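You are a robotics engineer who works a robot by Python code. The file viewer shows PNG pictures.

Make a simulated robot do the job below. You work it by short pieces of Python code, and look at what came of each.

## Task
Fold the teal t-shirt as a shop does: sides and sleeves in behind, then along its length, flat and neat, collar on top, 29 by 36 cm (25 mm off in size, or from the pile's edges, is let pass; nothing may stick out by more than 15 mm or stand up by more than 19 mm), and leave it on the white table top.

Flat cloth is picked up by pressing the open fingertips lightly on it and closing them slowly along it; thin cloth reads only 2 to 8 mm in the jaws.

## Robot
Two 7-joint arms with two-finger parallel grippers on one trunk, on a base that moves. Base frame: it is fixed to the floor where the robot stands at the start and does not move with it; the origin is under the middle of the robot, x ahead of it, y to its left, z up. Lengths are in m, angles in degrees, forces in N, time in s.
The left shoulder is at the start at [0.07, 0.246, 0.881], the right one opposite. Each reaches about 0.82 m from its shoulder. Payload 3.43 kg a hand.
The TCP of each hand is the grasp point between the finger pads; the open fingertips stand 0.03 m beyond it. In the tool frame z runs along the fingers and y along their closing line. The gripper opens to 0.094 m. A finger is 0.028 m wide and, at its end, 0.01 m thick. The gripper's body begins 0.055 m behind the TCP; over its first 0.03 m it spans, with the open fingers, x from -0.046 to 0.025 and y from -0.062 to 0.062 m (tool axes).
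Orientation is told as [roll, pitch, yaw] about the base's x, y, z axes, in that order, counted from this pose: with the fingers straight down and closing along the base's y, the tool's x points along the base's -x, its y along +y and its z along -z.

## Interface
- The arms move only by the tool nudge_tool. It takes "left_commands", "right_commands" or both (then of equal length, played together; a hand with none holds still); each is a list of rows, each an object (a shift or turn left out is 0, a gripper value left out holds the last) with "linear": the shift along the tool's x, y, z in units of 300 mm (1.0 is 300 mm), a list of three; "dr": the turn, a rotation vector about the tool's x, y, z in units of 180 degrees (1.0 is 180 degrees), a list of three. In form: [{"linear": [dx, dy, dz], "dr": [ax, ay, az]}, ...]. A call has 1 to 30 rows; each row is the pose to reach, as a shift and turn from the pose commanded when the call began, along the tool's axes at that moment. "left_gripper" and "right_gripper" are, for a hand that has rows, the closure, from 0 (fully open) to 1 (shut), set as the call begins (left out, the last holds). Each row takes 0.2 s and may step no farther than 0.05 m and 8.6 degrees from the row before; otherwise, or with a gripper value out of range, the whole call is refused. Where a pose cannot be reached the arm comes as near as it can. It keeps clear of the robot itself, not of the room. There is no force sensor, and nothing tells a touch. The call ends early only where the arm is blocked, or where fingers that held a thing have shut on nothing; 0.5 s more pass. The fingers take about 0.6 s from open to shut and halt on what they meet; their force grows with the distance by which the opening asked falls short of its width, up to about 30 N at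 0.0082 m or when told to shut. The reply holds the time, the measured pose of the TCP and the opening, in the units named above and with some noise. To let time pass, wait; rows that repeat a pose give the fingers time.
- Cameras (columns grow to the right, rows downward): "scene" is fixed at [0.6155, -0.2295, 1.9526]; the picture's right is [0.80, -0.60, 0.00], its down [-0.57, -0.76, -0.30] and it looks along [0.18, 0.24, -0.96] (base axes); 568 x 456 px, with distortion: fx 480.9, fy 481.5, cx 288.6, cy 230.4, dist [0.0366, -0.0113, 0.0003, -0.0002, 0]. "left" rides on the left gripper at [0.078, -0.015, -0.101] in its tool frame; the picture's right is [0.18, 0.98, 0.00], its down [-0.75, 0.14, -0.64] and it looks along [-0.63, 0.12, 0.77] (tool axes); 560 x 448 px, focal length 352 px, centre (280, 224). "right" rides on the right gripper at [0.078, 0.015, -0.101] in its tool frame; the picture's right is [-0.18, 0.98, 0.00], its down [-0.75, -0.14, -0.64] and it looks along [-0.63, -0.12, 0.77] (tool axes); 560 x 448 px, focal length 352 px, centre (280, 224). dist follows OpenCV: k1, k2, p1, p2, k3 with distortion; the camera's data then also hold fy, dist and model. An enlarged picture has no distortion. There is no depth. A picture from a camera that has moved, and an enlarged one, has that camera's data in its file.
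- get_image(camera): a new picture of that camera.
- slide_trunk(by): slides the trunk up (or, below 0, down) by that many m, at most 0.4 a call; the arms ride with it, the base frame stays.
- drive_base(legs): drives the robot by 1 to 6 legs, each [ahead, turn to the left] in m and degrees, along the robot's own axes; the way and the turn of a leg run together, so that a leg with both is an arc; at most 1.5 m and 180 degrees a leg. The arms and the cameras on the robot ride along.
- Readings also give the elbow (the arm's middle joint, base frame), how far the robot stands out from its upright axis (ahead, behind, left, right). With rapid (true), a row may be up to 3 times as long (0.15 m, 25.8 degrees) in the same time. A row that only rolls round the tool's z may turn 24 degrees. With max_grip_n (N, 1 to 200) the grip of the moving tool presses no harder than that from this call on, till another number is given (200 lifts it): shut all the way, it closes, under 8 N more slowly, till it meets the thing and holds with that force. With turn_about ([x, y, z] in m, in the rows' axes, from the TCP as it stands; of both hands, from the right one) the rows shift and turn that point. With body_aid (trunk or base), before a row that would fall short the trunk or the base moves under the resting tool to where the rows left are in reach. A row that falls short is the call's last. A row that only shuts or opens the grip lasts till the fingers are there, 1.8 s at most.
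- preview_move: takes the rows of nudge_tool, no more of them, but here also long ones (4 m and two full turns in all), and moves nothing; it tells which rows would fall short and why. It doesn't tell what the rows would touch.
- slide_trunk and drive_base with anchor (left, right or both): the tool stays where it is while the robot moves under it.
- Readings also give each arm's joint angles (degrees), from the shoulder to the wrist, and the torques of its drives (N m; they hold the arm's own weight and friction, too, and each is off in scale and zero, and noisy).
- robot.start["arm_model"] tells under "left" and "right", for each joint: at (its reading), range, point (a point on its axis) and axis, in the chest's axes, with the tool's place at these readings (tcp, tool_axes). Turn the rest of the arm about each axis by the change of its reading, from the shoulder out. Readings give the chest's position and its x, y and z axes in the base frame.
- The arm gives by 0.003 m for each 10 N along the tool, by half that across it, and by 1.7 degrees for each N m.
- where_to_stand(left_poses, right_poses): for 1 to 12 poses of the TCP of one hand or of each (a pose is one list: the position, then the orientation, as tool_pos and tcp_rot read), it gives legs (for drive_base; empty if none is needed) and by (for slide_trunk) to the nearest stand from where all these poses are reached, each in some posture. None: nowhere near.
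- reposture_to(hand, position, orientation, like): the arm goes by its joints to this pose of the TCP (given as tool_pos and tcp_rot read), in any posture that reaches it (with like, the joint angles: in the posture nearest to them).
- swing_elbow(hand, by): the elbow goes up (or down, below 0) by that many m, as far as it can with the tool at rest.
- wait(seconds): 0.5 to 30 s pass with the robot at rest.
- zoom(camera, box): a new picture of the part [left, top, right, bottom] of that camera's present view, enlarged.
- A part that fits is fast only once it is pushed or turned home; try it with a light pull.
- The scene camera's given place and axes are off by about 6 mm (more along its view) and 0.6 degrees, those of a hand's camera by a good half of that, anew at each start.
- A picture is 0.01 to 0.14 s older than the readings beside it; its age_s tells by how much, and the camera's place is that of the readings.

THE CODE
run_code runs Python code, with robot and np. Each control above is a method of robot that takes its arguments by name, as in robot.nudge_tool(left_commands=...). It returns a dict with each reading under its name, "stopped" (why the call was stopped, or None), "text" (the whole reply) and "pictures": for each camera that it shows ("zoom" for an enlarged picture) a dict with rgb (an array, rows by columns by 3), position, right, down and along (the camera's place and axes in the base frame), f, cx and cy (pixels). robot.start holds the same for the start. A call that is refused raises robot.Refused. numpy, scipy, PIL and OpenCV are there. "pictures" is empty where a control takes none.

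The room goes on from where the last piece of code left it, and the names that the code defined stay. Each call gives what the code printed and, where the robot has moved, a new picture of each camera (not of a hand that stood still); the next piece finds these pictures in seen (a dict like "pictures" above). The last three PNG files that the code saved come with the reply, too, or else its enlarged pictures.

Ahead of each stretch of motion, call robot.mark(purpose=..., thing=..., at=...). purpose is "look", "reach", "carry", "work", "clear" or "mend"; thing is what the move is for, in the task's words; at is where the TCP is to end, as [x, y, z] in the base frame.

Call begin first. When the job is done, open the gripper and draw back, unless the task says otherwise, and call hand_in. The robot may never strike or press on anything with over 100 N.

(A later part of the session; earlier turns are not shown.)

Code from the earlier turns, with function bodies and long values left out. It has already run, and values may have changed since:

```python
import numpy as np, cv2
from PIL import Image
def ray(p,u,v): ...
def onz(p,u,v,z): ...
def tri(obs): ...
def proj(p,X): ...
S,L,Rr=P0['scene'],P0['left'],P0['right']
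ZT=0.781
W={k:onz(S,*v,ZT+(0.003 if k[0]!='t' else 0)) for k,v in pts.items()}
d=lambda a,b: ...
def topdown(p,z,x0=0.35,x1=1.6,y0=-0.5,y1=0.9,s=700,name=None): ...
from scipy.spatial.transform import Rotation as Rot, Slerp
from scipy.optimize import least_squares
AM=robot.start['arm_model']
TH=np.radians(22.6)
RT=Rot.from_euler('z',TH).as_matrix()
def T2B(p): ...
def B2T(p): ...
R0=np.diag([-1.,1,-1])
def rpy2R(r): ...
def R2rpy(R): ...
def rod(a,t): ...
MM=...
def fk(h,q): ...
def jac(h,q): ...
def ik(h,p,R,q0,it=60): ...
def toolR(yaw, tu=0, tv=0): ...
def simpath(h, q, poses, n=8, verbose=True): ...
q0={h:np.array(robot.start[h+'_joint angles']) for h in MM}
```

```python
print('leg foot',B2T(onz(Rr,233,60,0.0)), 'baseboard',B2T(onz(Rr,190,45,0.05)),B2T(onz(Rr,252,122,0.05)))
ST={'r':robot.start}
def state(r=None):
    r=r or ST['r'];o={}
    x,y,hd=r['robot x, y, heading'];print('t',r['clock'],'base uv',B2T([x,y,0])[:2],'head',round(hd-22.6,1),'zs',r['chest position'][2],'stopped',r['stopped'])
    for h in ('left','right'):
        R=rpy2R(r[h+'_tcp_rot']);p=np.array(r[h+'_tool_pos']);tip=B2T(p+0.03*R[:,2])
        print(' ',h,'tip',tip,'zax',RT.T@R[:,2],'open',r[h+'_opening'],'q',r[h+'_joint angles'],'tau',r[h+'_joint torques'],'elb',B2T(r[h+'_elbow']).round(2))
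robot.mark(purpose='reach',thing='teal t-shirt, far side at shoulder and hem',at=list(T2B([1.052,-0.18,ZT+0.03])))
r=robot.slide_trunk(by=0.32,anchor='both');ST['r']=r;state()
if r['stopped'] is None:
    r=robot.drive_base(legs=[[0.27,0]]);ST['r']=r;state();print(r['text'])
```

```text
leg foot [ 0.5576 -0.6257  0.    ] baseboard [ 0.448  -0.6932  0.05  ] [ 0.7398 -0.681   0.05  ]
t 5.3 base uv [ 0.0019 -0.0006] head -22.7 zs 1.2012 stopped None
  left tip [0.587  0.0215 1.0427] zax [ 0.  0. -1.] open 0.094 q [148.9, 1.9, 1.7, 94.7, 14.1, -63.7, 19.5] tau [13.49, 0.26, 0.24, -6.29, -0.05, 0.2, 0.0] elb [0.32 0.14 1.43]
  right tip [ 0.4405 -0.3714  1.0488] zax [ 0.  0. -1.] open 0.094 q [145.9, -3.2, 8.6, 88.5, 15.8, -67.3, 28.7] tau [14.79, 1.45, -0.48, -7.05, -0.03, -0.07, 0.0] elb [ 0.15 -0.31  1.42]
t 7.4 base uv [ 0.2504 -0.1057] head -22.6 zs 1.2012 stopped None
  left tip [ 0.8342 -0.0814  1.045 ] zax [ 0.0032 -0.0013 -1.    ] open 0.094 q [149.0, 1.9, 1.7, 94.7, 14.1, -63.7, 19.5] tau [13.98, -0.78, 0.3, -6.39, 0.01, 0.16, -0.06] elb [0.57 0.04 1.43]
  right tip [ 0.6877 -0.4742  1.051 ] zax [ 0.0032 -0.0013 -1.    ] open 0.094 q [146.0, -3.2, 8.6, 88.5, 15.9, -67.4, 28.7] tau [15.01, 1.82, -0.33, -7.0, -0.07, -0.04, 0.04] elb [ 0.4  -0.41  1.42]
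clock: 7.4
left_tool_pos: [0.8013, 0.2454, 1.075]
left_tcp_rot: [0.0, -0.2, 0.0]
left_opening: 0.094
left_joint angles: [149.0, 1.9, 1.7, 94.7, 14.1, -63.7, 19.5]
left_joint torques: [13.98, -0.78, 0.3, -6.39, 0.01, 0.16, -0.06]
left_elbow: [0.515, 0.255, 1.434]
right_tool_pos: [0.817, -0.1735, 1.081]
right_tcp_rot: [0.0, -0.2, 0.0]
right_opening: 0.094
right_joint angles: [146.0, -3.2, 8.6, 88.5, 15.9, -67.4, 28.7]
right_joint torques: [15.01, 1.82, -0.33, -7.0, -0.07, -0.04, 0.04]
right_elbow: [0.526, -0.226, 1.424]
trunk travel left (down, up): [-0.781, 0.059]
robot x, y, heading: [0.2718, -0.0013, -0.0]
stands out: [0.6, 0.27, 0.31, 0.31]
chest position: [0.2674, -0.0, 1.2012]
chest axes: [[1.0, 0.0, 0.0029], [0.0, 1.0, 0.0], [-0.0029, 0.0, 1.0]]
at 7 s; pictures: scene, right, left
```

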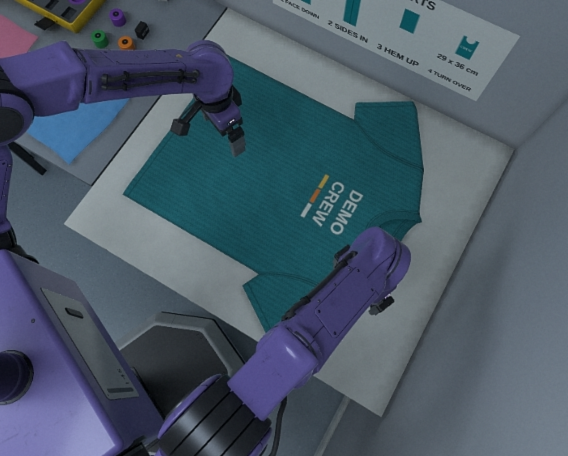

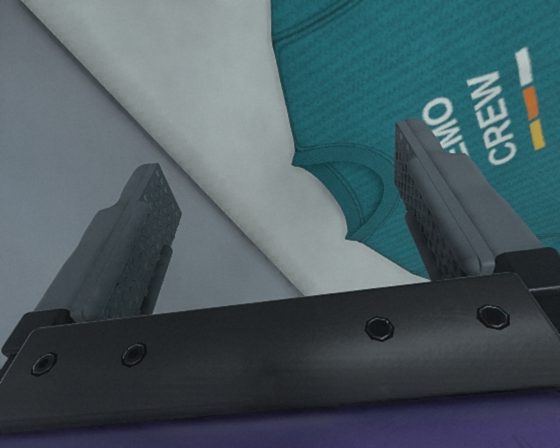

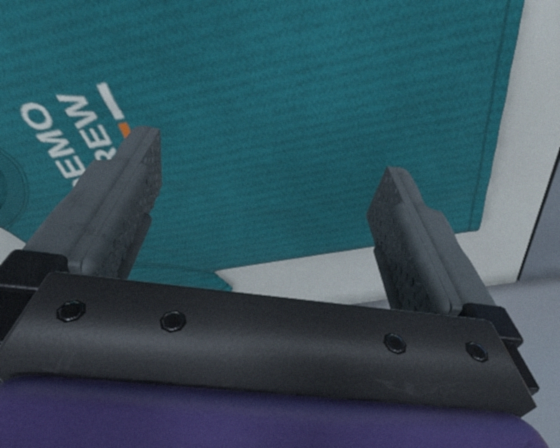

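```python
P1={k:dict(v) for k,v in seen.items()}
Sm=dict(P1['scene']);Sm['position']=np.array(Sm['position'])-np.array([0.2674,0,0.32])
print('panel BL',tri([(S,30,395),(Sm,79,303)]))
print('chest A',tri([(S,31,373),(Sm,75,281)]))
def crop(p,box,sc,name):
    Image.fromarray(p['rgb']).crop(box).resize(((box[2]-box[0])*sc,(box[3]-box[1])*sc),Image.LANCZOS).save(name)
im=np.clip(P1['scene']['rgb']*1.5,0,255).astype(np.uint8);crop({'rgb':im},(0,220,280,456),4,'a.png')
L1,R1=P1['left'],P1['right']
for n,o in dict(nkN=[(R1,292,164),(S,394.5,273)],nkF=[(R1,345,238),(S,421.5,221.5)],hemF=[(L1,481,229),(S,226.5,54.5)],pitF=[(L1,216,271),(S,354.5,119.5)],bar=[(L1,101,83),(R1,522,47),(S,303,216)],shN=[(R1,273,52),(Rr,308,236),(S,348,307)]).items():
    X,res=tri(o);print(n,B2T(X),np.round(res,4),[B2T(onz(*k,0.784))[:2] for k in o])
```

```text
panel BL (array([0.1317, 0.0973, 0.7868]), [np.float64(0.003275409591080352), np.float64(0.0032754095910804376)])
chest A (array([0.1334, 0.1573, 0.7328]), [np.float64(0.0017200553582845273), np.float64(0.0017200553582846392)])
nkN [ 0.8325 -0.5484  0.772 ] [0.0011 0.0011] [array([ 0.8256, -0.5457]), array([ 0.8297, -0.5467])]
nkF [ 0.987  -0.5475  0.7765] [0.0012 0.0012] [array([ 0.9797, -0.5463]), array([ 0.9843, -0.5457])]
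hemF [1.1627 0.1604 0.7709] [0.0005 0.0005] [array([1.1497, 0.1537]), array([1.155 , 0.1531])]
pitF [ 1.1599 -0.2592  0.779 ] [0.0004 0.0004] [array([ 1.1552, -0.2566]), array([ 1.1566, -0.2602])]
bar [ 0.8394 -0.2769  0.7904] [0.0016 0.0047 0.0031] [array([ 0.8423, -0.2815]), array([ 0.8384, -0.2726]), array([ 0.8442, -0.2775])]
shN [ 0.7001 -0.4898  0.7786] [0.003  0.0006 0.0026] [array([ 0.701 , -0.4914]), array([ 0.695 , -0.4876]), array([ 0.6978, -0.4874])]
at 7 s; pictures: a.png
```

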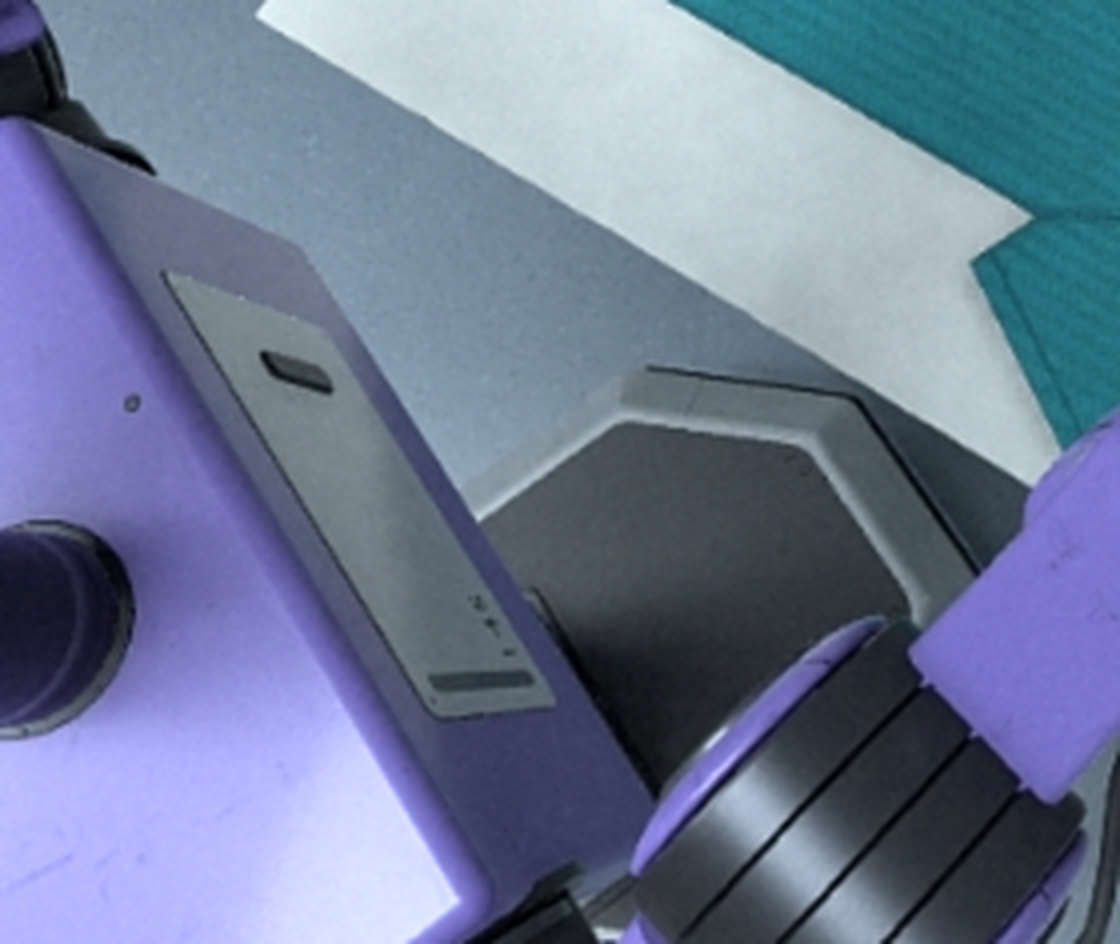

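```python
r=robot.drive_base(legs=[[0.08,0],[0.10,22.6]]);ST['r']=r;state()
CMD={}
def sync():
    r=ST['r']
    for h in ('left','right'): CMD[h]=(np.array(r[h+'_tool_pos']),rpy2R(r[h+'_tcp_rot']))
def cur(h):
    p,R=CMD[h];return B2T(p+0.03*R[:,2]),RT.T@R
def mkrows(h,poses):
    p0,Rc=CMD[h];rows=[]
    for tip,Rt in poses:
        R=RT@Rt;p=T2B(tip)-0.03*R[:,2]
        rows.append(dict(linear=[float(x) for x in Rc.T@(p-p0)/0.3],dr=[float(x) for x in Rot.from_matrix(Rc.T@R).as_rotvec()/np.pi]))
    return rows,(p,R)
from scipy.interpolate import PchipInterpolator
def path(h,wps,n,ease=0.25,knots=None):
    # wps: list of (tip,R) in table frame; smooth curve from the commanded pose, n rows
    w=[cur(h)]+[(np.array(a,float),b) for a,b in wps]
    Pp=np.array([a for a,b in w]);Rs=Rot.from_matrix([b for a,b in w])
    if knots is None:
        dl=np.linalg.norm(np.diff(Pp,axis=0),axis=1)+0.1*(Rs[:-1].inv()*Rs[1:]).magnitude()+1e-6
        knots=np.r_[0,np.cumsum(dl)]/dl.sum()
    f=PchipInterpolator(knots,Pp);sl=Slerp(knots,Rs)
    t=(np.arange(n)+0.5)/n;vel=np.minimum(1,np.minimum(t,1-t)/max(ease,1e-6)+0.15);s=np.clip(np.cumsum(vel)/vel.sum(),0,1)
    return [(f(x),sl(x).as_matrix()) for x in s]
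def play(L=None,R=None,gl=None,gr=None,preview=False,show=True,**kw):
    a={};ends={}
    for h,ps,g in (('left',L,gl),('right',R,gr)):
        if ps is not None:
            a[h+'_commands'],ends[h]=mkrows(h,ps)
            if g is not None and not preview: a[h+'_gripper']=float(g)
    if preview:
        r=robot.preview_move(**a);print(r['text']);return r
    r=robot.nudge_tool(**a,**kw);ST['r']=r
    for h in ends:
        e=np.array(r[h+'_tool_pos'])-ends[h][0]
        if np.linalg.norm(e)<0.008 and r['stopped'] is None: CMD[h]=ends[h]
        else: CMD[h]=(np.array(r[h+'_tool_pos']),rpy2R(r[h+'_tcp_rot']));print('!!',h,'off by',e,r['text'][:400])
        if show: print(h,'meas-cmd',B2T(e))
    if show: state()
    return r
def clo(w): return 1-w/0.094
sync()
PL=path('left',[([1.052,0.13,ZT+0.075],toolR(-90))],16);PR=path('right',[([1.052,-0.49,ZT+0.075],toolR(-90))],16)
play(PL,PR,preview=True);
```

```text
t 10.4 base uv [ 0.4236 -0.1561] head 0.2 zs 1.2012 stopped None
  left tip [0.9535 0.0932 1.0435] zax [ 0.0017  0.0018 -1.    ] open 0.094 q [149.0, 1.9, 1.7, 94.7, 14.1, -63.6, 19.5] tau [14.09, -0.46, 0.28, -6.07, -0.02, 0.2, 0.04] elb [0.67 0.1  1.43]
  right tip [ 0.971  -0.3255  1.0495] zax [ 0.0017  0.     -1.    ] open 0.094 q [146.0, -3.2, 8.6, 88.6, 15.8, -67.3, 28.7] tau [15.15, 2.75, -0.32, -8.03, 0.04, -0.17, 0.05] elb [ 0.68 -0.38  1.42]
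every row is in reach
at 10 s; pictures: scene, right, left
```

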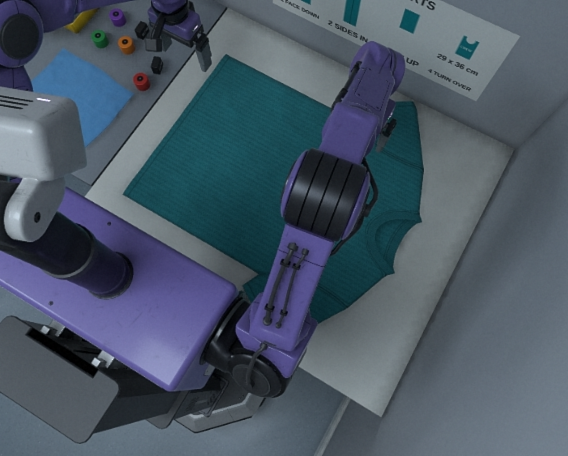

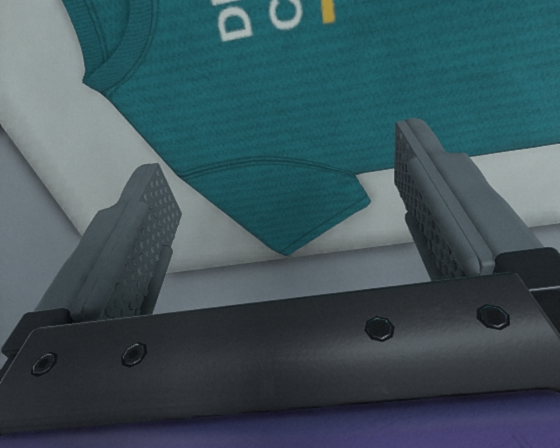

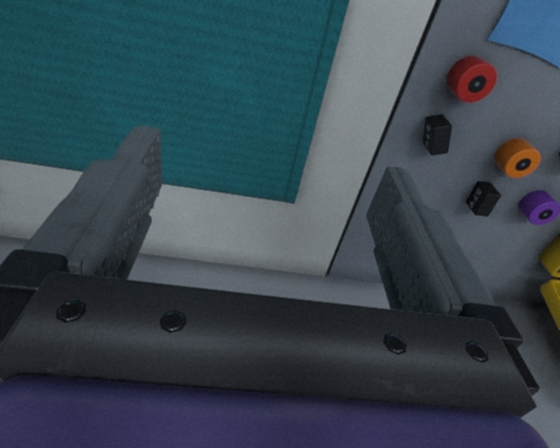

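```python
P2={k:dict(v) for k,v in seen.items()}
r=play(PL,PR,gl=clo(0.06),gr=clo(0.06))
print({k:v.shape if hasattr(v,'shape') else v for k,v in r['pictures'].items()} if False else list(r['pictures'].keys()))
```

```text
left meas-cmd [ 0.0007 -0.0002 -0.0007]
right meas-cmd [ 0.0008  0.0002 -0.0005]
t 14.0 base uv [ 0.4236 -0.1561] head 0.2 zs 1.2012 stopped None
  left tip [1.0525 0.1299 0.8553] zax [-0.007   0.0017 -1.    ] open 0.06 q [105.7, 15.7, 20.9, 56.5, -13.2, -64.0, -63.1] tau [18.22, -1.62, 2.93, -6.03, -0.1, 0.21, 0.01] elb [0.77 0.16 1.25]
  right tip [ 1.0527 -0.4897  0.8555] zax [-0.0052  0.0035 -1.    ] open 0.06 q [106.2, 2.1, -15.0, 54.9, 34.4, -62.5, 90.0] tau [19.09, 0.39, -2.71, -6.71, 0.18, -0.19, 0.06] elb [ 0.78 -0.42  1.25]
[]
at 14 s; pictures: scene, right, left
```

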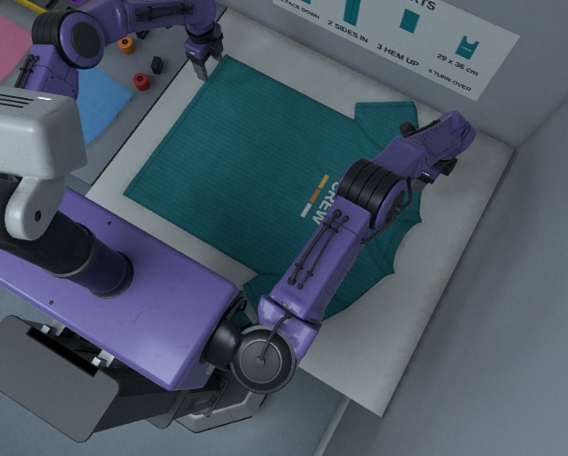

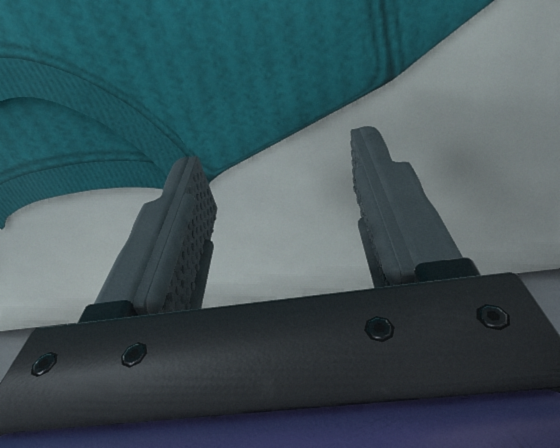

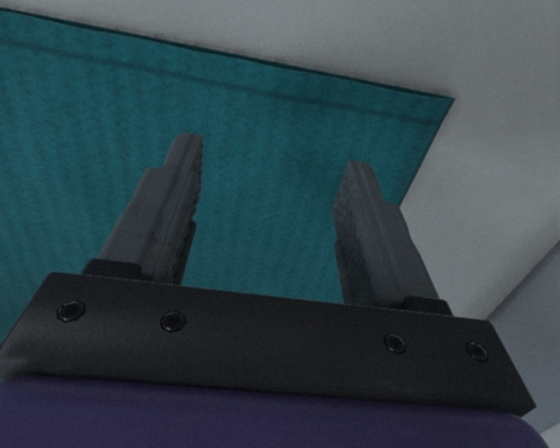

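```python
P3={k:dict(v) for k,v in seen.items()}
crop(P3['left'],(330,40,520,192),5,'a.png');crop(P3['right'],(150,20,450,220),4,'b.png')
L2,R2,L3,R3=P2['left'],P2['right'],P3['left'],P3['right']
for n,o in dict(hemF=[(L1,481,229),(L2,296.5,203.5),(L3,454.5,99)],hemF2=[(L2,296.5,203.5),(L3,454.5,99)],shF=[(R2,179,177),(R3,390,81)],nkF=[(R1,345,238),(R2,83,82)]).items():
    X,res=tri(o);print(n,B2T(X),np.round(res,4),[B2T(onz(*k,0.781))[:2] for k in o])
for px in [(0,9),(200,47),(454.5,99),(400,206)]: print('L',px,B2T(onz(L3,*px,0.781)))
for px in [(390,81),(213,179),(300,130),(496,0),(2,228)]: print('R',px,B2T(onz(R3,*px,0.781)))
```

```text
hemF [1.1505 0.1541 0.7858] [0.002  0.0038 0.0019] [array([1.1527, 0.1554]), array([1.1584, 0.1566]), array([1.1511, 0.1525])]
hemF2 [1.1471 0.1547 0.793 ] [0.0023 0.0023] [array([1.1584, 0.1566]), array([1.1511, 0.1525])]
shF [ 1.1139 -0.4852  0.7888] [0.0001 0.0001] [array([ 1.1183, -0.4888]), array([ 1.1157, -0.4879])]
nkF [ 0.9814 -0.5472  0.7826] [0.0005 0.0005] [array([ 0.9824, -0.5472]), array([ 0.982 , -0.5488])]
L (0, 9) [0.904  0.1517 0.781 ]
L (200, 47) [1.0041 0.1528 0.781 ]
L (454.5, 99) [1.1511 0.1525 0.781 ]
L (400, 206) [1.1511 0.0732 0.781 ]
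R (390, 81) [ 1.1157 -0.4879  0.781 ]
R (213, 179) [ 0.9972 -0.5328  0.781 ]
R (300, 130) [ 1.0613 -0.508   0.781 ]
R (496, 0) [ 1.1666 -0.4577  0.781 ]
R (2, 228) [ 0.8229 -0.5465  0.781 ]
at 14 s; pictures: a.png, b.png
```

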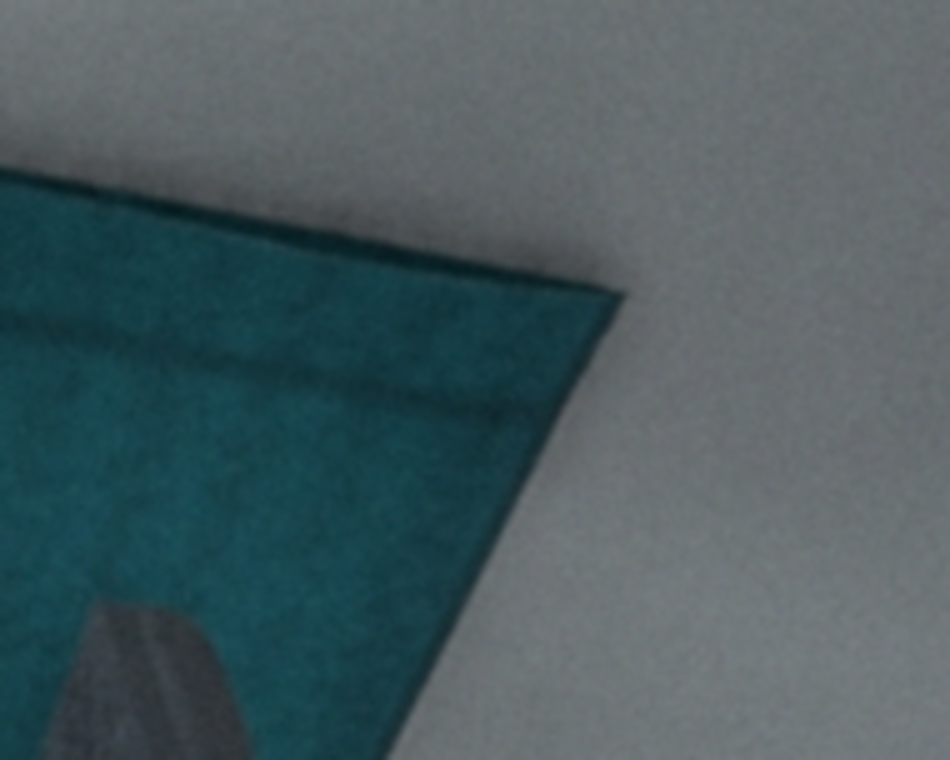

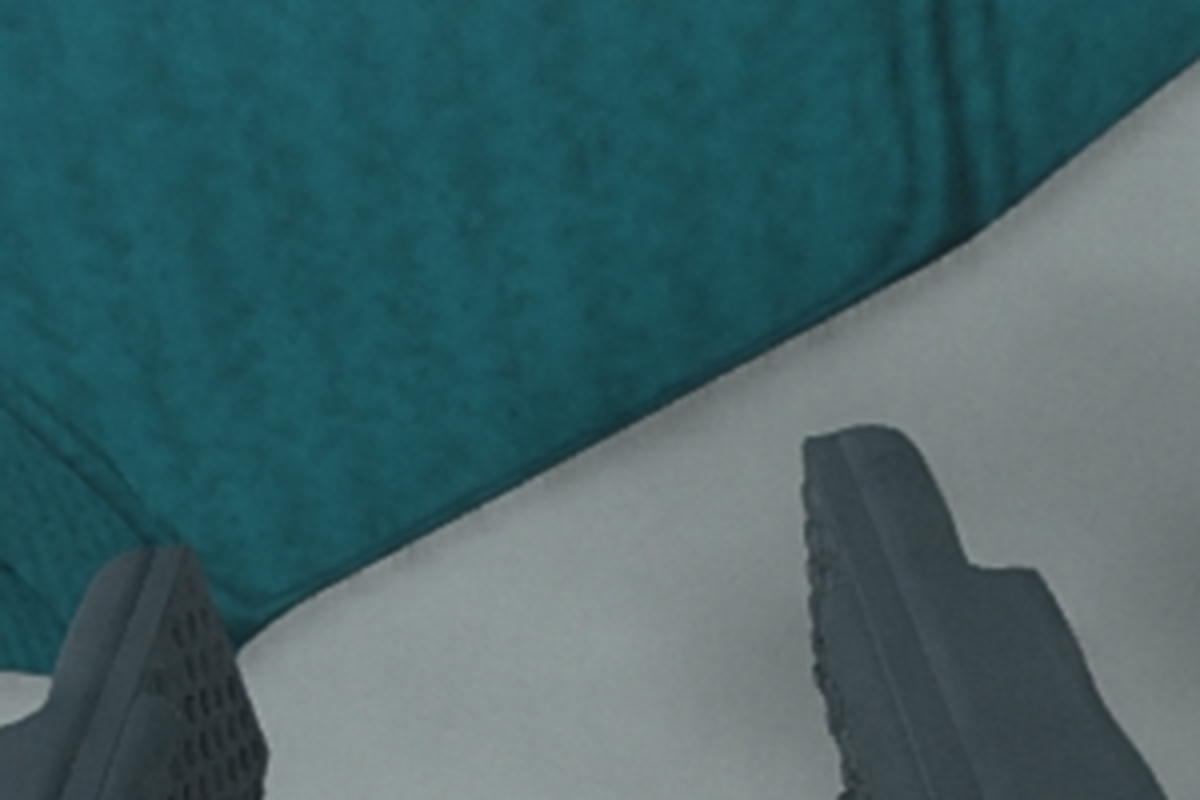

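```python
def corr(p,c):
    # c: 3 position (camera axes), 3 rotation (camera axes)
    M=np.array([p['right'],p['down'],p['along']]).T
    q=dict(p);q['position']=np.array(p['position'])+M@c[:3];M2=M@Rot.from_rotvec(c[3:]).as_matrix()
    q['right'],q['down'],q['along']=M2.T;return q
OBS=[('hemN','s',S,124,194.5),('hemN','l',L,411,78.5),
('pitN','s',S,258,274),('pitN','l',L,66,149.5),('pitN','r',Rr,455,138),
('slvN1','s',S,243,285.5),('slvN1','l',L,60,113),('slvN1','r',Rr,461,99.5),
('slvN2','s',S,273,344.5),('slvN2','r',Rr,318.5,101),
('shN','s',S,348,307),('shN','r',Rr,308,235),('shN','r',R1,273,52),
('nkN','s',S,394.5,273),('nkN','r',R1,292,164),('nkN','r',R3,2,228),
('nkF','s',S,421.5,221.5),('nkF','r',R1,345,238),('nkF','r',R2,83,82),
('hemF','s',S,226.5,54.5),('hemF','l',L1,481,229),('hemF','l',L2,296.5,203.5),('hemF','l',L3,455,98.5),
('pitF','s',S,354.5,119.5),('pitF','l',L1,216,271),('pitF','r',R2,356,175),
('slvF1','s',S,355.5,103),('slvF1','r',R2,371,202),
('slvF2','s',S,415,101.5),('slvF2','r',R2,289,256),
('shF','s',S,423,170),('shF','r',R2,179,177),('shF','r',R3,392,79),
('tFL','s',S,227,7.5),('tFL','l',L1,518,280),('tFL','l',L2,325,276)]
names=sorted({o[0] for o in OBS})
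def unpack(x): return {'s':x[0:6],'l':x[6:12],'r':x[12:18]},x[18],{n:x[19+2*i:21+2*i] for i,n in enumerate(names)}
def resid(x):
    C,z,Pn=unpack(x);out=[]
    for n,c,p,u,v in OBS:
        out+=list((proj(corr(p,C[c]),[*Pn[n],z-(0.002 if n[0]=='t' else 0)])[0]-[u,v])/(0.8 if c=='s' else 1.5))
    out+=list(C['s']/np.array([.004,.004,.007,.007,.007,.007]))
    for c in 'lr': out+=list(C[c]/np.array([.0022,.0022,.003,.004,.004,.004]))
    return np.array(out)
x0=np.r_[np.zeros(18),0.783,np.concatenate([W[n][:2] for n in names])]
sol=least_squares(resid,x0,loss='soft_l1');CC,zc,Pn=unpack(sol.x)
cov=np.linalg.inv(sol.jac.T@sol.jac);print('z',zc,'+-',np.sqrt(cov[18,18]));print(CC)
print(np.round(resid(sol.x)[:2*len(OBS)].reshape(-1,2),1).tolist())
for n in names: print(n,B2T([*Pn[n],zc]))
```

```text
z 0.7835234892852639 +- 0.0025007308157859306
{'s': array([-0.0013, -0.0005, -0.0032, -0.0013, -0.0006, -0.001 ]), 'l': array([ 0.0012, -0.0017, -0.003 , -0.0002,  0.0014,  0.0043]), 'r': array([ 0.0003, -0.    ,  0.0008, -0.0007,  0.0003,  0.0006])}
[[0.0, -0.1], [-0.0, -0.1], [0.5, 0.2], [0.8, -0.3], [-0.3, -0.2], [-0.4, -0.4], [-0.2, -0.2], [-0.2, 0.3], [-1.0, 0.5], [0.1, 1.1], [1.1, -0.4], [0.0, 1.3], [0.0, -3.6], [-0.6, 0.3], [0.3, 0.1], [0.2, 0.2], [0.2, 0.7], [0.4, 0.3], [0.2, -0.0], [-0.7, 0.2], [-0.7, 0.6], [-0.4, -0.9], [0.2, -0.2], [-0.5, -0.4], [-0.6, 0.7], [-0.1, -0.2], [0.6, -0.2], [0.3, -0.6], [-1.1, -0.5], [-2.3, 0.2], [0.7, -0.5], [0.1, -0.5], [-0.1, -0.1], [1.0, 0.5], [0.3, 1.1], [1.0, -0.4]]
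hemF [1.1521 0.1564 0.7835]
hemN [0.6577 0.1543 0.7835]
nkF [ 0.982  -0.5461  0.7835]
nkN [ 0.827  -0.5454  0.7835]
pitF [ 1.1556 -0.2571  0.7835]
pitN [ 0.6545 -0.257   0.7835]
shF [ 1.1163 -0.4865  0.7835]
shN [ 0.6976 -0.4885  0.7835]
slvF1 [ 1.2031 -0.2377  0.7835]
slvF2 [ 1.2887 -0.3738  0.7835]
slvN1 [ 0.6114 -0.2381  0.7835]
slvN2 [ 0.526  -0.3744  0.7835]
tFL [1.2919 0.2393 0.7835]
at 14 s; pictures: none, as the robot has not moved
```

```python
def cam(k,src=None):
    p=(src or seen)[k];return corr(p,CC[k[0]])
def brief(r):
    s=''
    for h in ('left','right'):
        e=np.array(r[h+'_tool_pos'])-CMD[h][0];s+=f" | {h} cmdz {cur(h)[0][2]:.4f} dz {e[2]*1000:.1f} tau {r[h+'_joint torques'][0]:.1f} {r[h+'_joint torques'][3]:.1f} {r[h+'_joint torques'][5]:.2f} op {r[h+'_opening']}"
    print(r['clock'],s)
gL=np.array([1.052,0.135]);gR=np.array([1.052,-0.487])
r=play(path('left',[([*gL,0.789],toolR(-90))],7),path('right',[([*gR,0.789],toolR(-90))],7),show=False);brief(r)
for z in (0.785,0.782):
    r=play([([*gL,z],toolR(-90))],[([*gR,z],toolR(-90))],show=False);brief(r)
```

```text
15.9  | left cmdz 0.7890 dz -0.6 tau 18.3 -5.8 0.23 op 0.06 | right cmdz 0.7890 dz -0.7 tau 19.0 -7.0 -0.06 op 0.06
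16.5  | left cmdz 0.7850 dz -0.8 tau 18.1 -6.1 0.21 op 0.06 | right cmdz 0.7850 dz -0.2 tau 19.2 -7.2 -0.17 op 0.06
16.9  | left cmdz 0.7820 dz 0.6 tau 17.0 -5.3 0.32 op 0.06 | right cmdz 0.7820 dz 0.6 tau 19.2 -6.7 -0.13 op 0.06
at 17 s; pictures: scene, right, left
```

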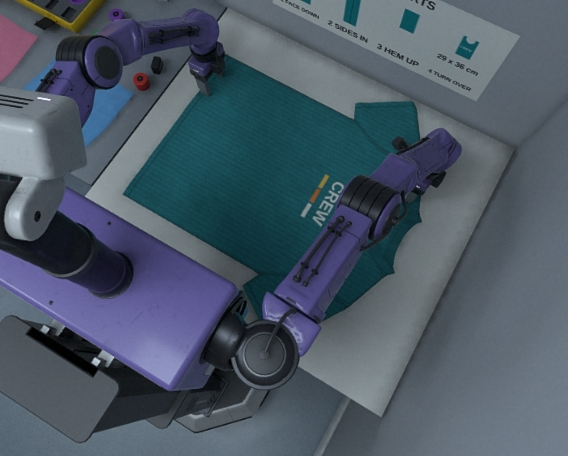

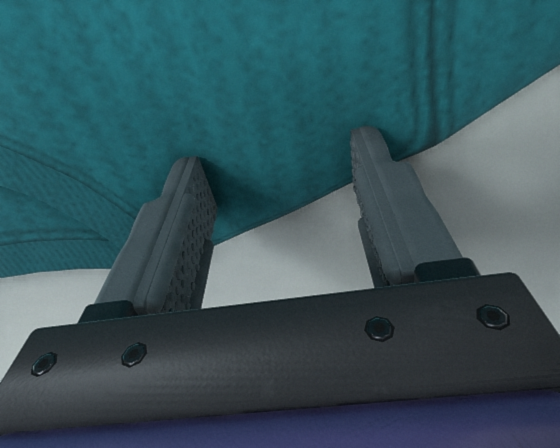

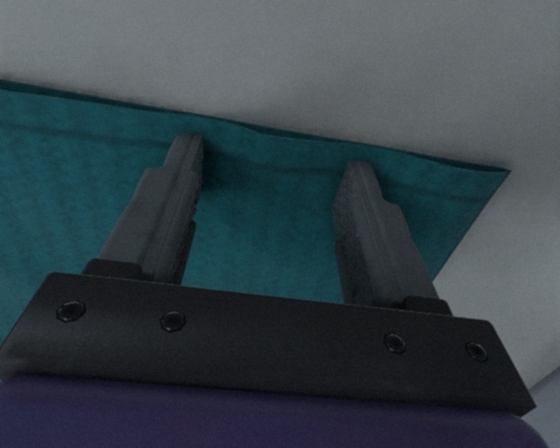

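```python
z=0.7808
r=play([([*gL,z],toolR(-90))],[([*gR,z],toolR(-90))],show=False);brief(r)
r=play([([*gL,z],toolR(-90))]*6,[([*gR,z],toolR(-90))]*6,gl=1,gr=1,max_grip_n=7.5,show=False);brief(r);print(r['text'][:600])
```

```text
17.4  | left cmdz 0.7808 dz 1.7 tau 16.4 -5.0 0.09 op 0.06 | right cmdz 0.7808 dz 1.5 tau 17.3 -6.0 -0.30 op 0.06
22.5  | left cmdz 0.7808 dz 1.7 tau 16.4 -4.4 -0.07 op 0.0043 | right cmdz 0.7808 dz 1.4 tau 17.1 -5.1 -0.10 op 0.0064
clock: 22.5
left_tool_pos: [0.9196, 0.5286, 0.8125]
left_tcp_rot: [0.1, -0.1, -67.2]
left_opening: 0.0043
left_joint angles: [93.4, 13.8, 21.7, 46.1, -13.2, -60.0, -67.1]
left_joint torques: [16.42, 0.6, 1.42, -4.38, -0.11, -0.07, 0.06]
left_elbow: [0.657, 0.438, 1.191]
right_tool_pos: [1.1585, -0.0453, 0.8122]
right_tcp_rot: [0.0, 0.3, -67.3]
right_opening: 0.0064
right_joint angles: [93.6, 3.4, -13.9, 44.1, 34.1, -59.7, 90.4]
right_joint torques: [17.06, 0.77, -2.12, -5.08, -0.05, -0.1, 0.02]
right_elbow: [0.885, -0.09, 1.191]
left joints allow a turn about the tool's z of: [120.0, -260.0]
r
at 23 s; pictures: scene, right, left
```

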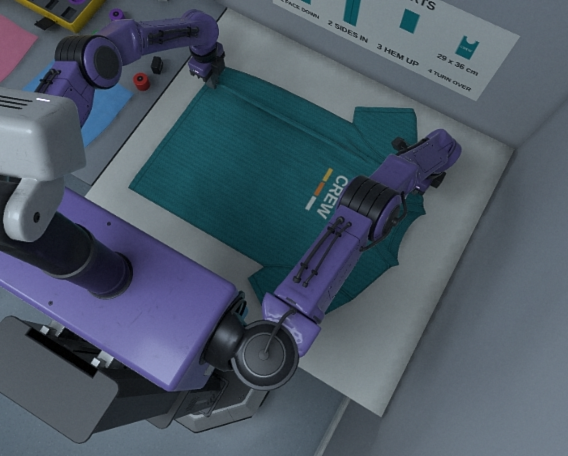

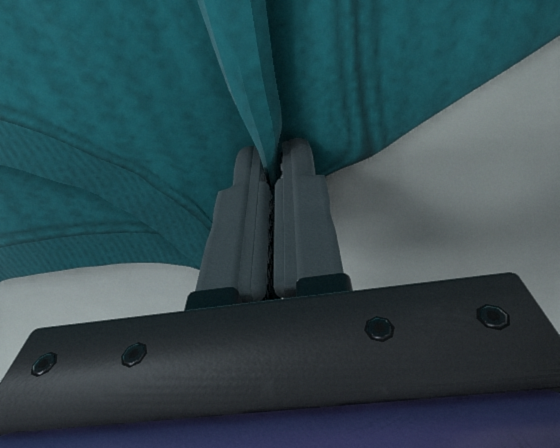

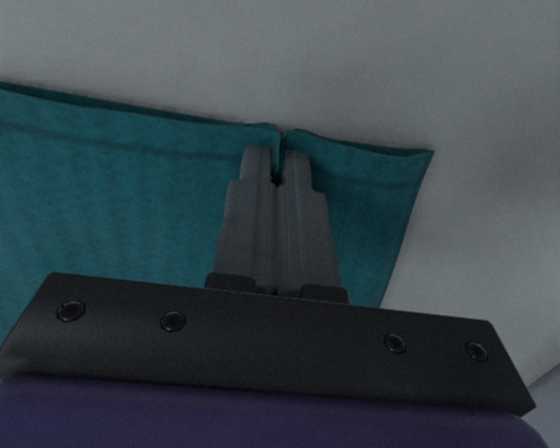

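```python
def zoomsave(c,box,name,gain=1.0):
    z=robot.zoom(camera=c,box=box);p=z['pictures']['zoom']
    im=np.clip(p['rgb'].astype(float)*gain,0,255).astype(np.uint8)
    Image.fromarray(im).resize((int(im.shape[1]*1.6),int(im.shape[0]*1.6)),Image.LANCZOS).save(name);return p
zoomsave('left',[220,95,340,191],'a.png',2.0);zoomsave('right',[200,80,340,192],'b.png',1.6);zoomsave('scene',[100,30,460,318],'c.png',1.4);
```

```text
at 23 s; pictures: a.png, b.png, c.png
```

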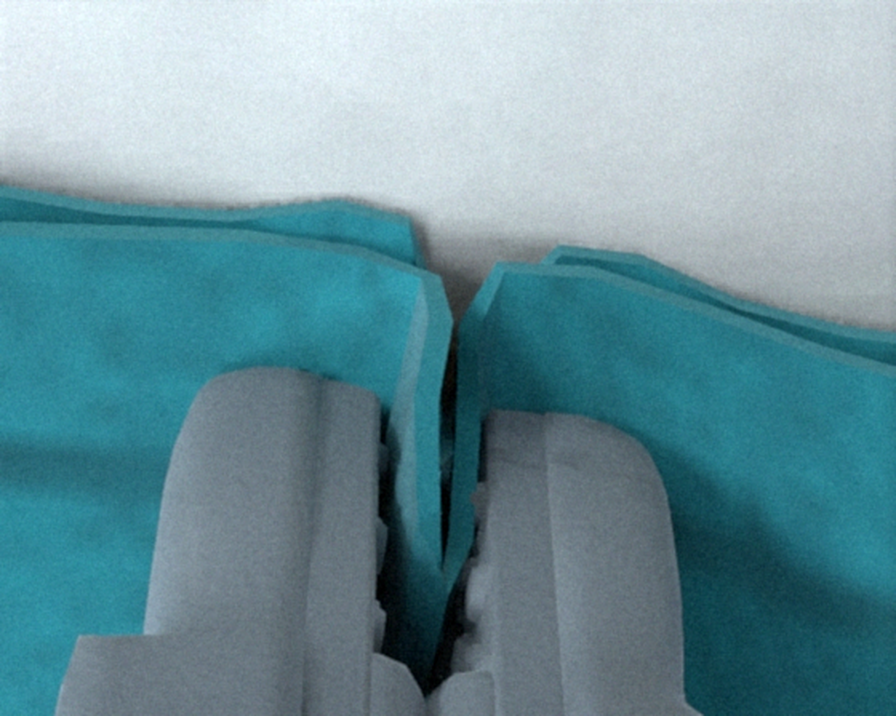

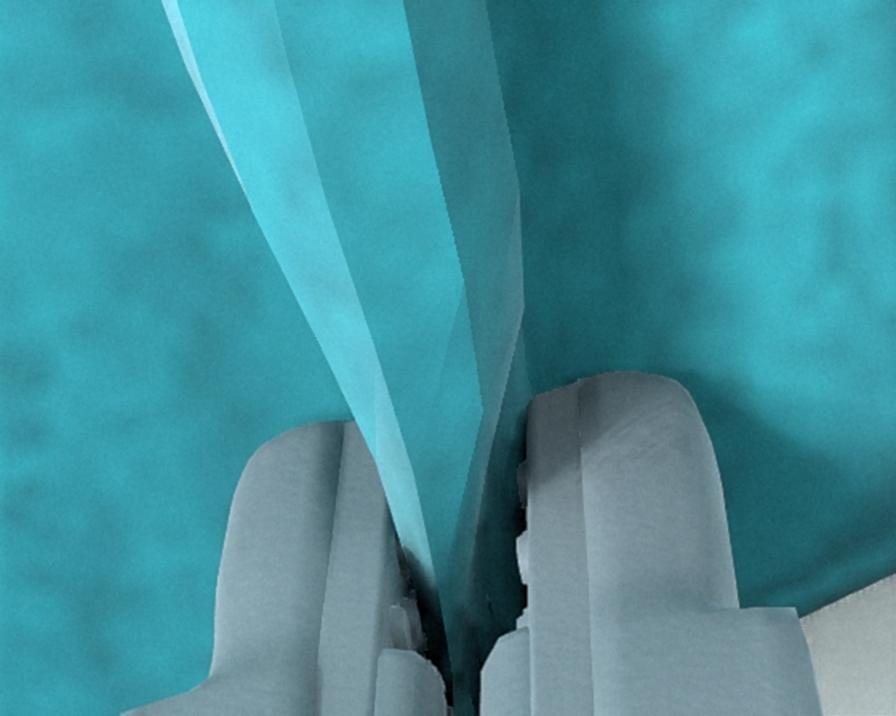

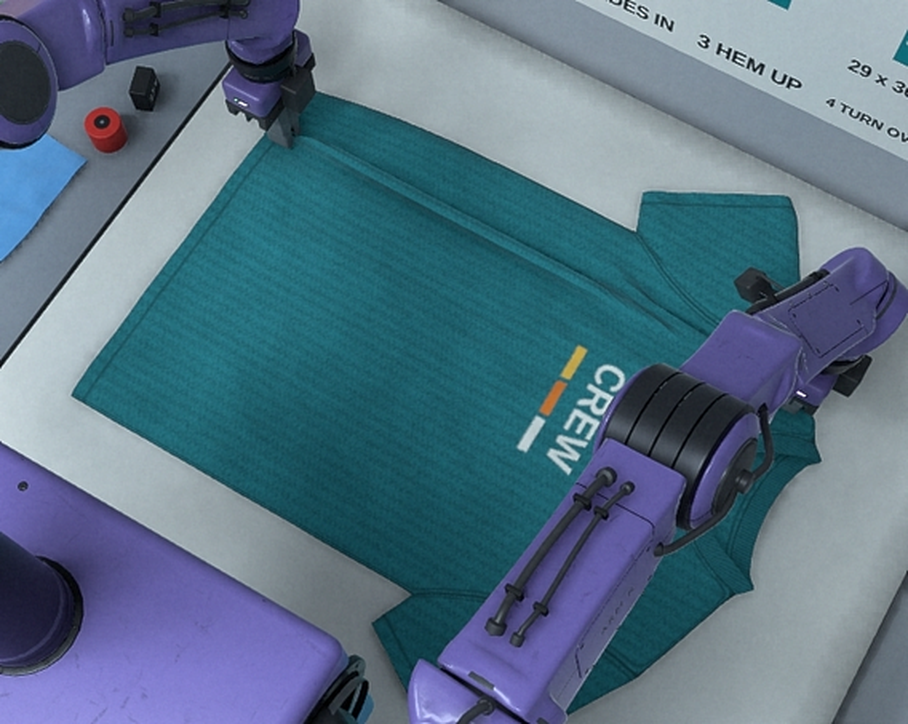

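```python
ZC=0.783  # tip height at which the fingers touch two layers
robot.mark(purpose='work',thing='teal t-shirt: turn face down and fold first side in',at=list(T2B([0.56,-0.18,ZT+0.04])))
vL,vR=gL[1],gR[1]
def both(wps,n,dv=0.001,**k):
    return (path('left',[([u,vL+dv,ZT+h],toolR(-90,t)) for u,h,t in wps],n,**k),path('right',[([u,vR-dv,ZT+h],toolR(-90,t)) for u,h,t in wps],n,**k))
a,b=both([(1.065,0.12,8)],9)
a=[cur('left')]*2+a;b=[cur('right')]*2+b
r=play(a,b,max_grip_n=25)
zoomsave('left',[160,0,400,192],'a.png',2.0);
```

```text
left meas-cmd [ 0.0011  0.0003 -0.001 ]
right meas-cmd [ 0.001   0.0002 -0.0007]
t 25.3 base uv [ 0.4236 -0.1561] head 0.2 zs 1.2012 stopped None
  left tip [1.0659 0.1362 0.9   ] zax [ 0.134 -0.003 -0.991] open 0.0038 q [115.7, 17.7, 17.6, 67.1, -17.2, -53.6, -64.2] tau [18.16, -0.77, 2.87, -6.06, -0.12, 0.2, -0.02] elb [0.75 0.17 1.3 ]
  right tip [ 1.0659 -0.4878  0.9003] zax [ 0.1357  0.0017 -0.9907] open 0.0052 q [116.2, 1.3, -14.4, 66.2, 32.8, -51.7, 84.1] tau [19.18, -0.58, -2.3, -7.16, 0.08, 0.05, 0.07] elb [ 0.77 -0.41  1.3 ]
at 25 s; pictures: scene, right, left, a.png
```

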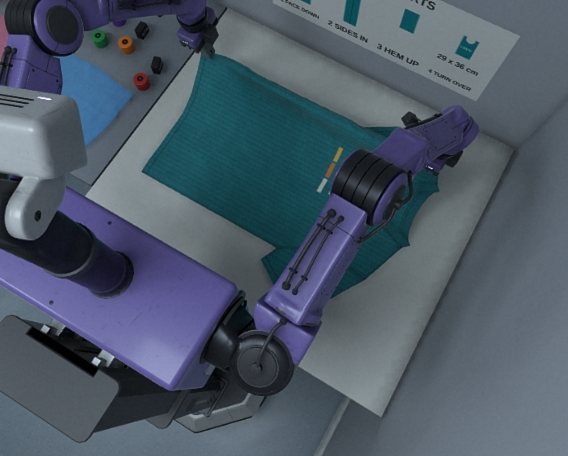

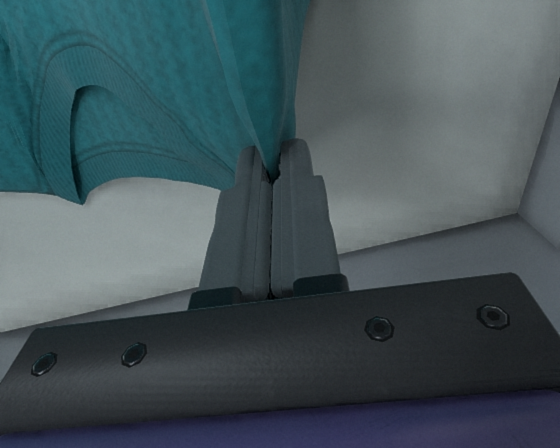

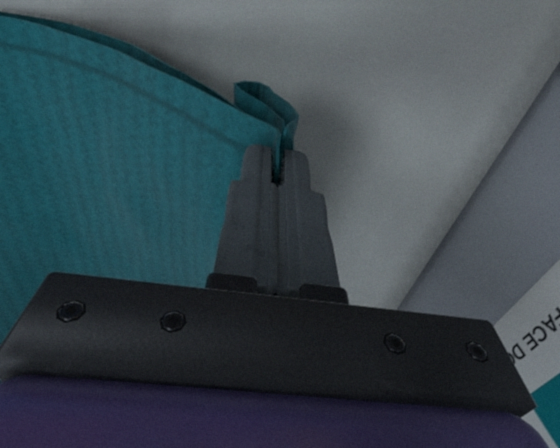

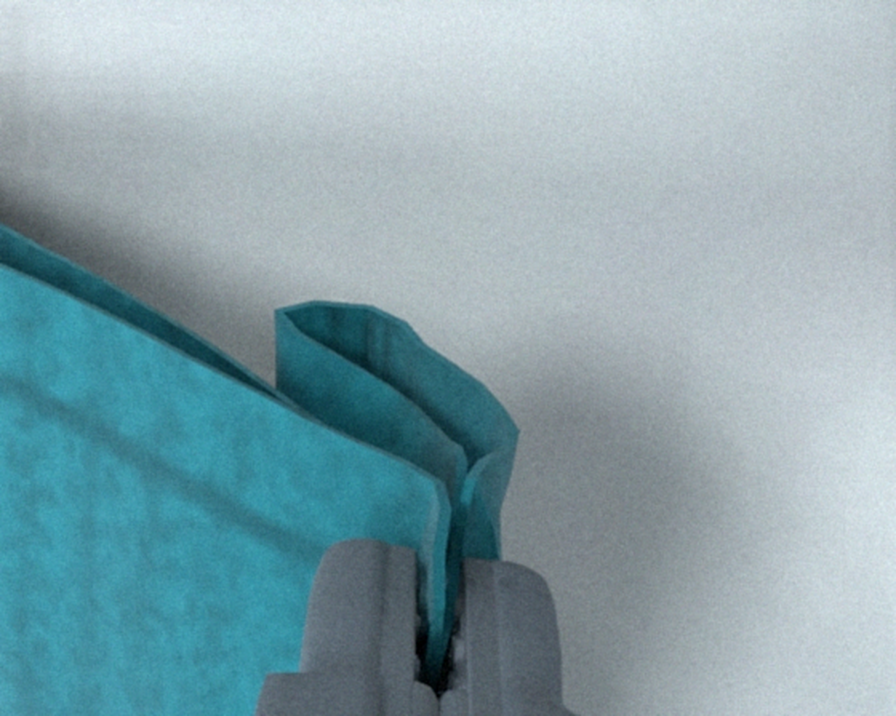

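```python
a,b=both([(1.11,0.33,28),(1.17,0.53,55)],20)
pv=play(a,b,preview=True)
if 'every row' in pv['text']:
    r=play(a,b)
    zoomsave('scene',[150,0,500,280],'c.png',1.4);
```

```text
every row is in reach
left meas-cmd [ 0.0014  0.0007 -0.0012]
right meas-cmd [ 0.0014  0.0005 -0.0008]
t 30.4 base uv [ 0.4236 -0.1561] head 0.2 zs 1.2014 stopped None
  left tip [1.1713 0.1367 1.3097] zax [ 0.8171 -0.001  -0.5764] open 0.0038 q [149.0, 18.2, 18.5, 66.6, -27.4, -38.8, -64.3] tau [15.15, -3.27, 3.42, -8.28, -0.12, 0.71, -0.02] elb [0.66 0.17 1.42]
  right tip [ 1.1713 -0.4875  1.3101] zax [ 0.8181  0.0029 -0.575 ] open 0.0049 q [149.8, 1.5, -14.1, 65.4, 36.2, -37.6, 74.2] tau [16.76, -1.31, -1.36, -9.12, 0.13, 0.82, 0.06] elb [ 0.66 -0.41  1.44]
at 30 s; pictures: scene, right, left, c.png
```

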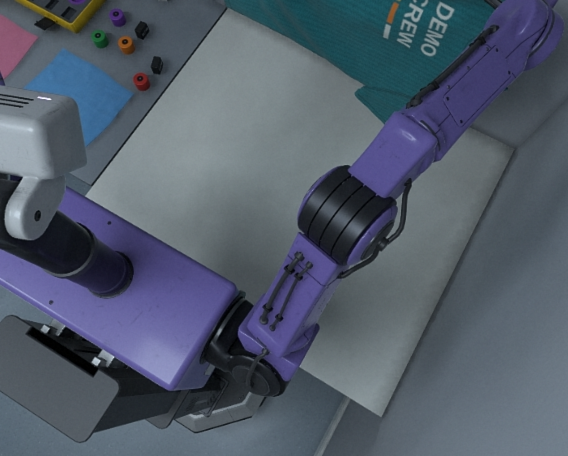

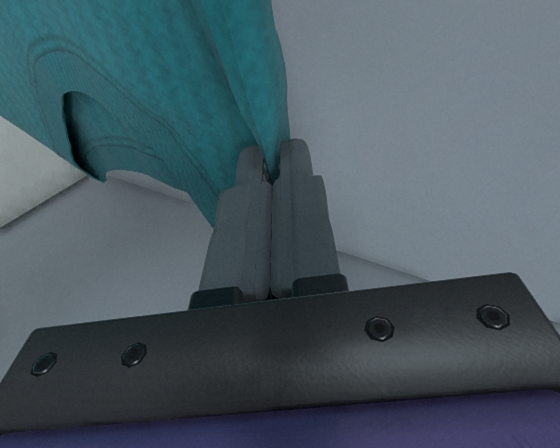

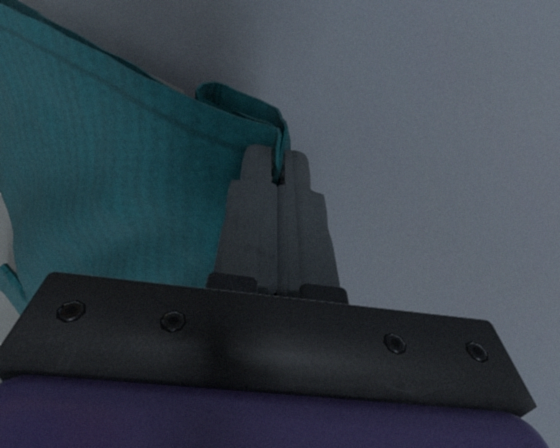

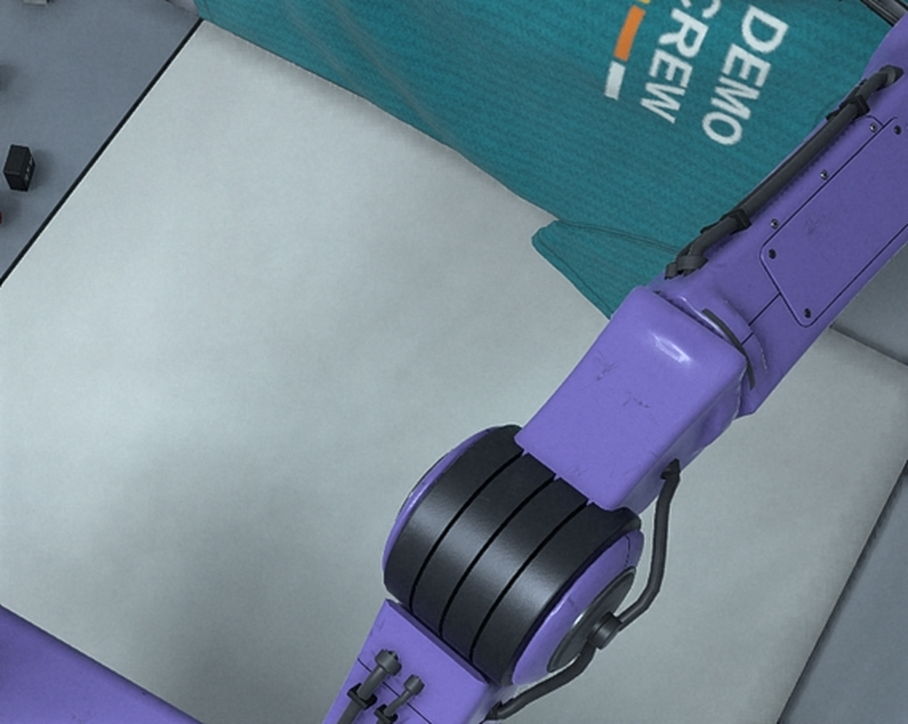

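```python
P4={k:dict(v) for k,v in seen.items()}
Sc=cam('scene')
def onu(p,u,v,U):
    o,d=ray(p,u,v);o=B2T(o);d=B2T(d);return o+d*(U-o[0])/d[0]
for n,px in dict(pit=(364,85),s1=(356,93),edge=(386,124),hem=(227,7),bar=(387,32)).items(): print(n,onu(Sc,*px,1.175),onu(Sc,*px,1.15))
zoomsave('left',[0,200,160,328],'a.png',2.0);zoomsave('scene',[330,60,450,156],'b.png',1.5);
Lc=cam('left')
print(tri([(Sc,356,93),(Lc,2,265)]), B2T(tri([(Sc,356,93),(Lc,2,265)])[0]))
```

```text
pit [ 1.175  -0.2549  0.9168] [ 1.15   -0.2618  0.9541]
s1 [ 1.175  -0.2395  0.87  ] [ 1.15  -0.247  0.909]
edge [ 1.175  -0.341   0.8027] [ 1.15   -0.3448  0.8441]
hem [1.175  0.1428 0.9523] [1.15   0.1216 0.9883]
bar [ 1.175  -0.2743  1.1183] [ 1.15   -0.2805  1.1483]
(array([1.1664, 0.2237, 0.8846]), [np.float64(0.002568468770745455), np.float64(0.002568468770745682)]) [ 1.1628 -0.2417  0.8846]
at 32 s; pictures: a.png, b.png
```

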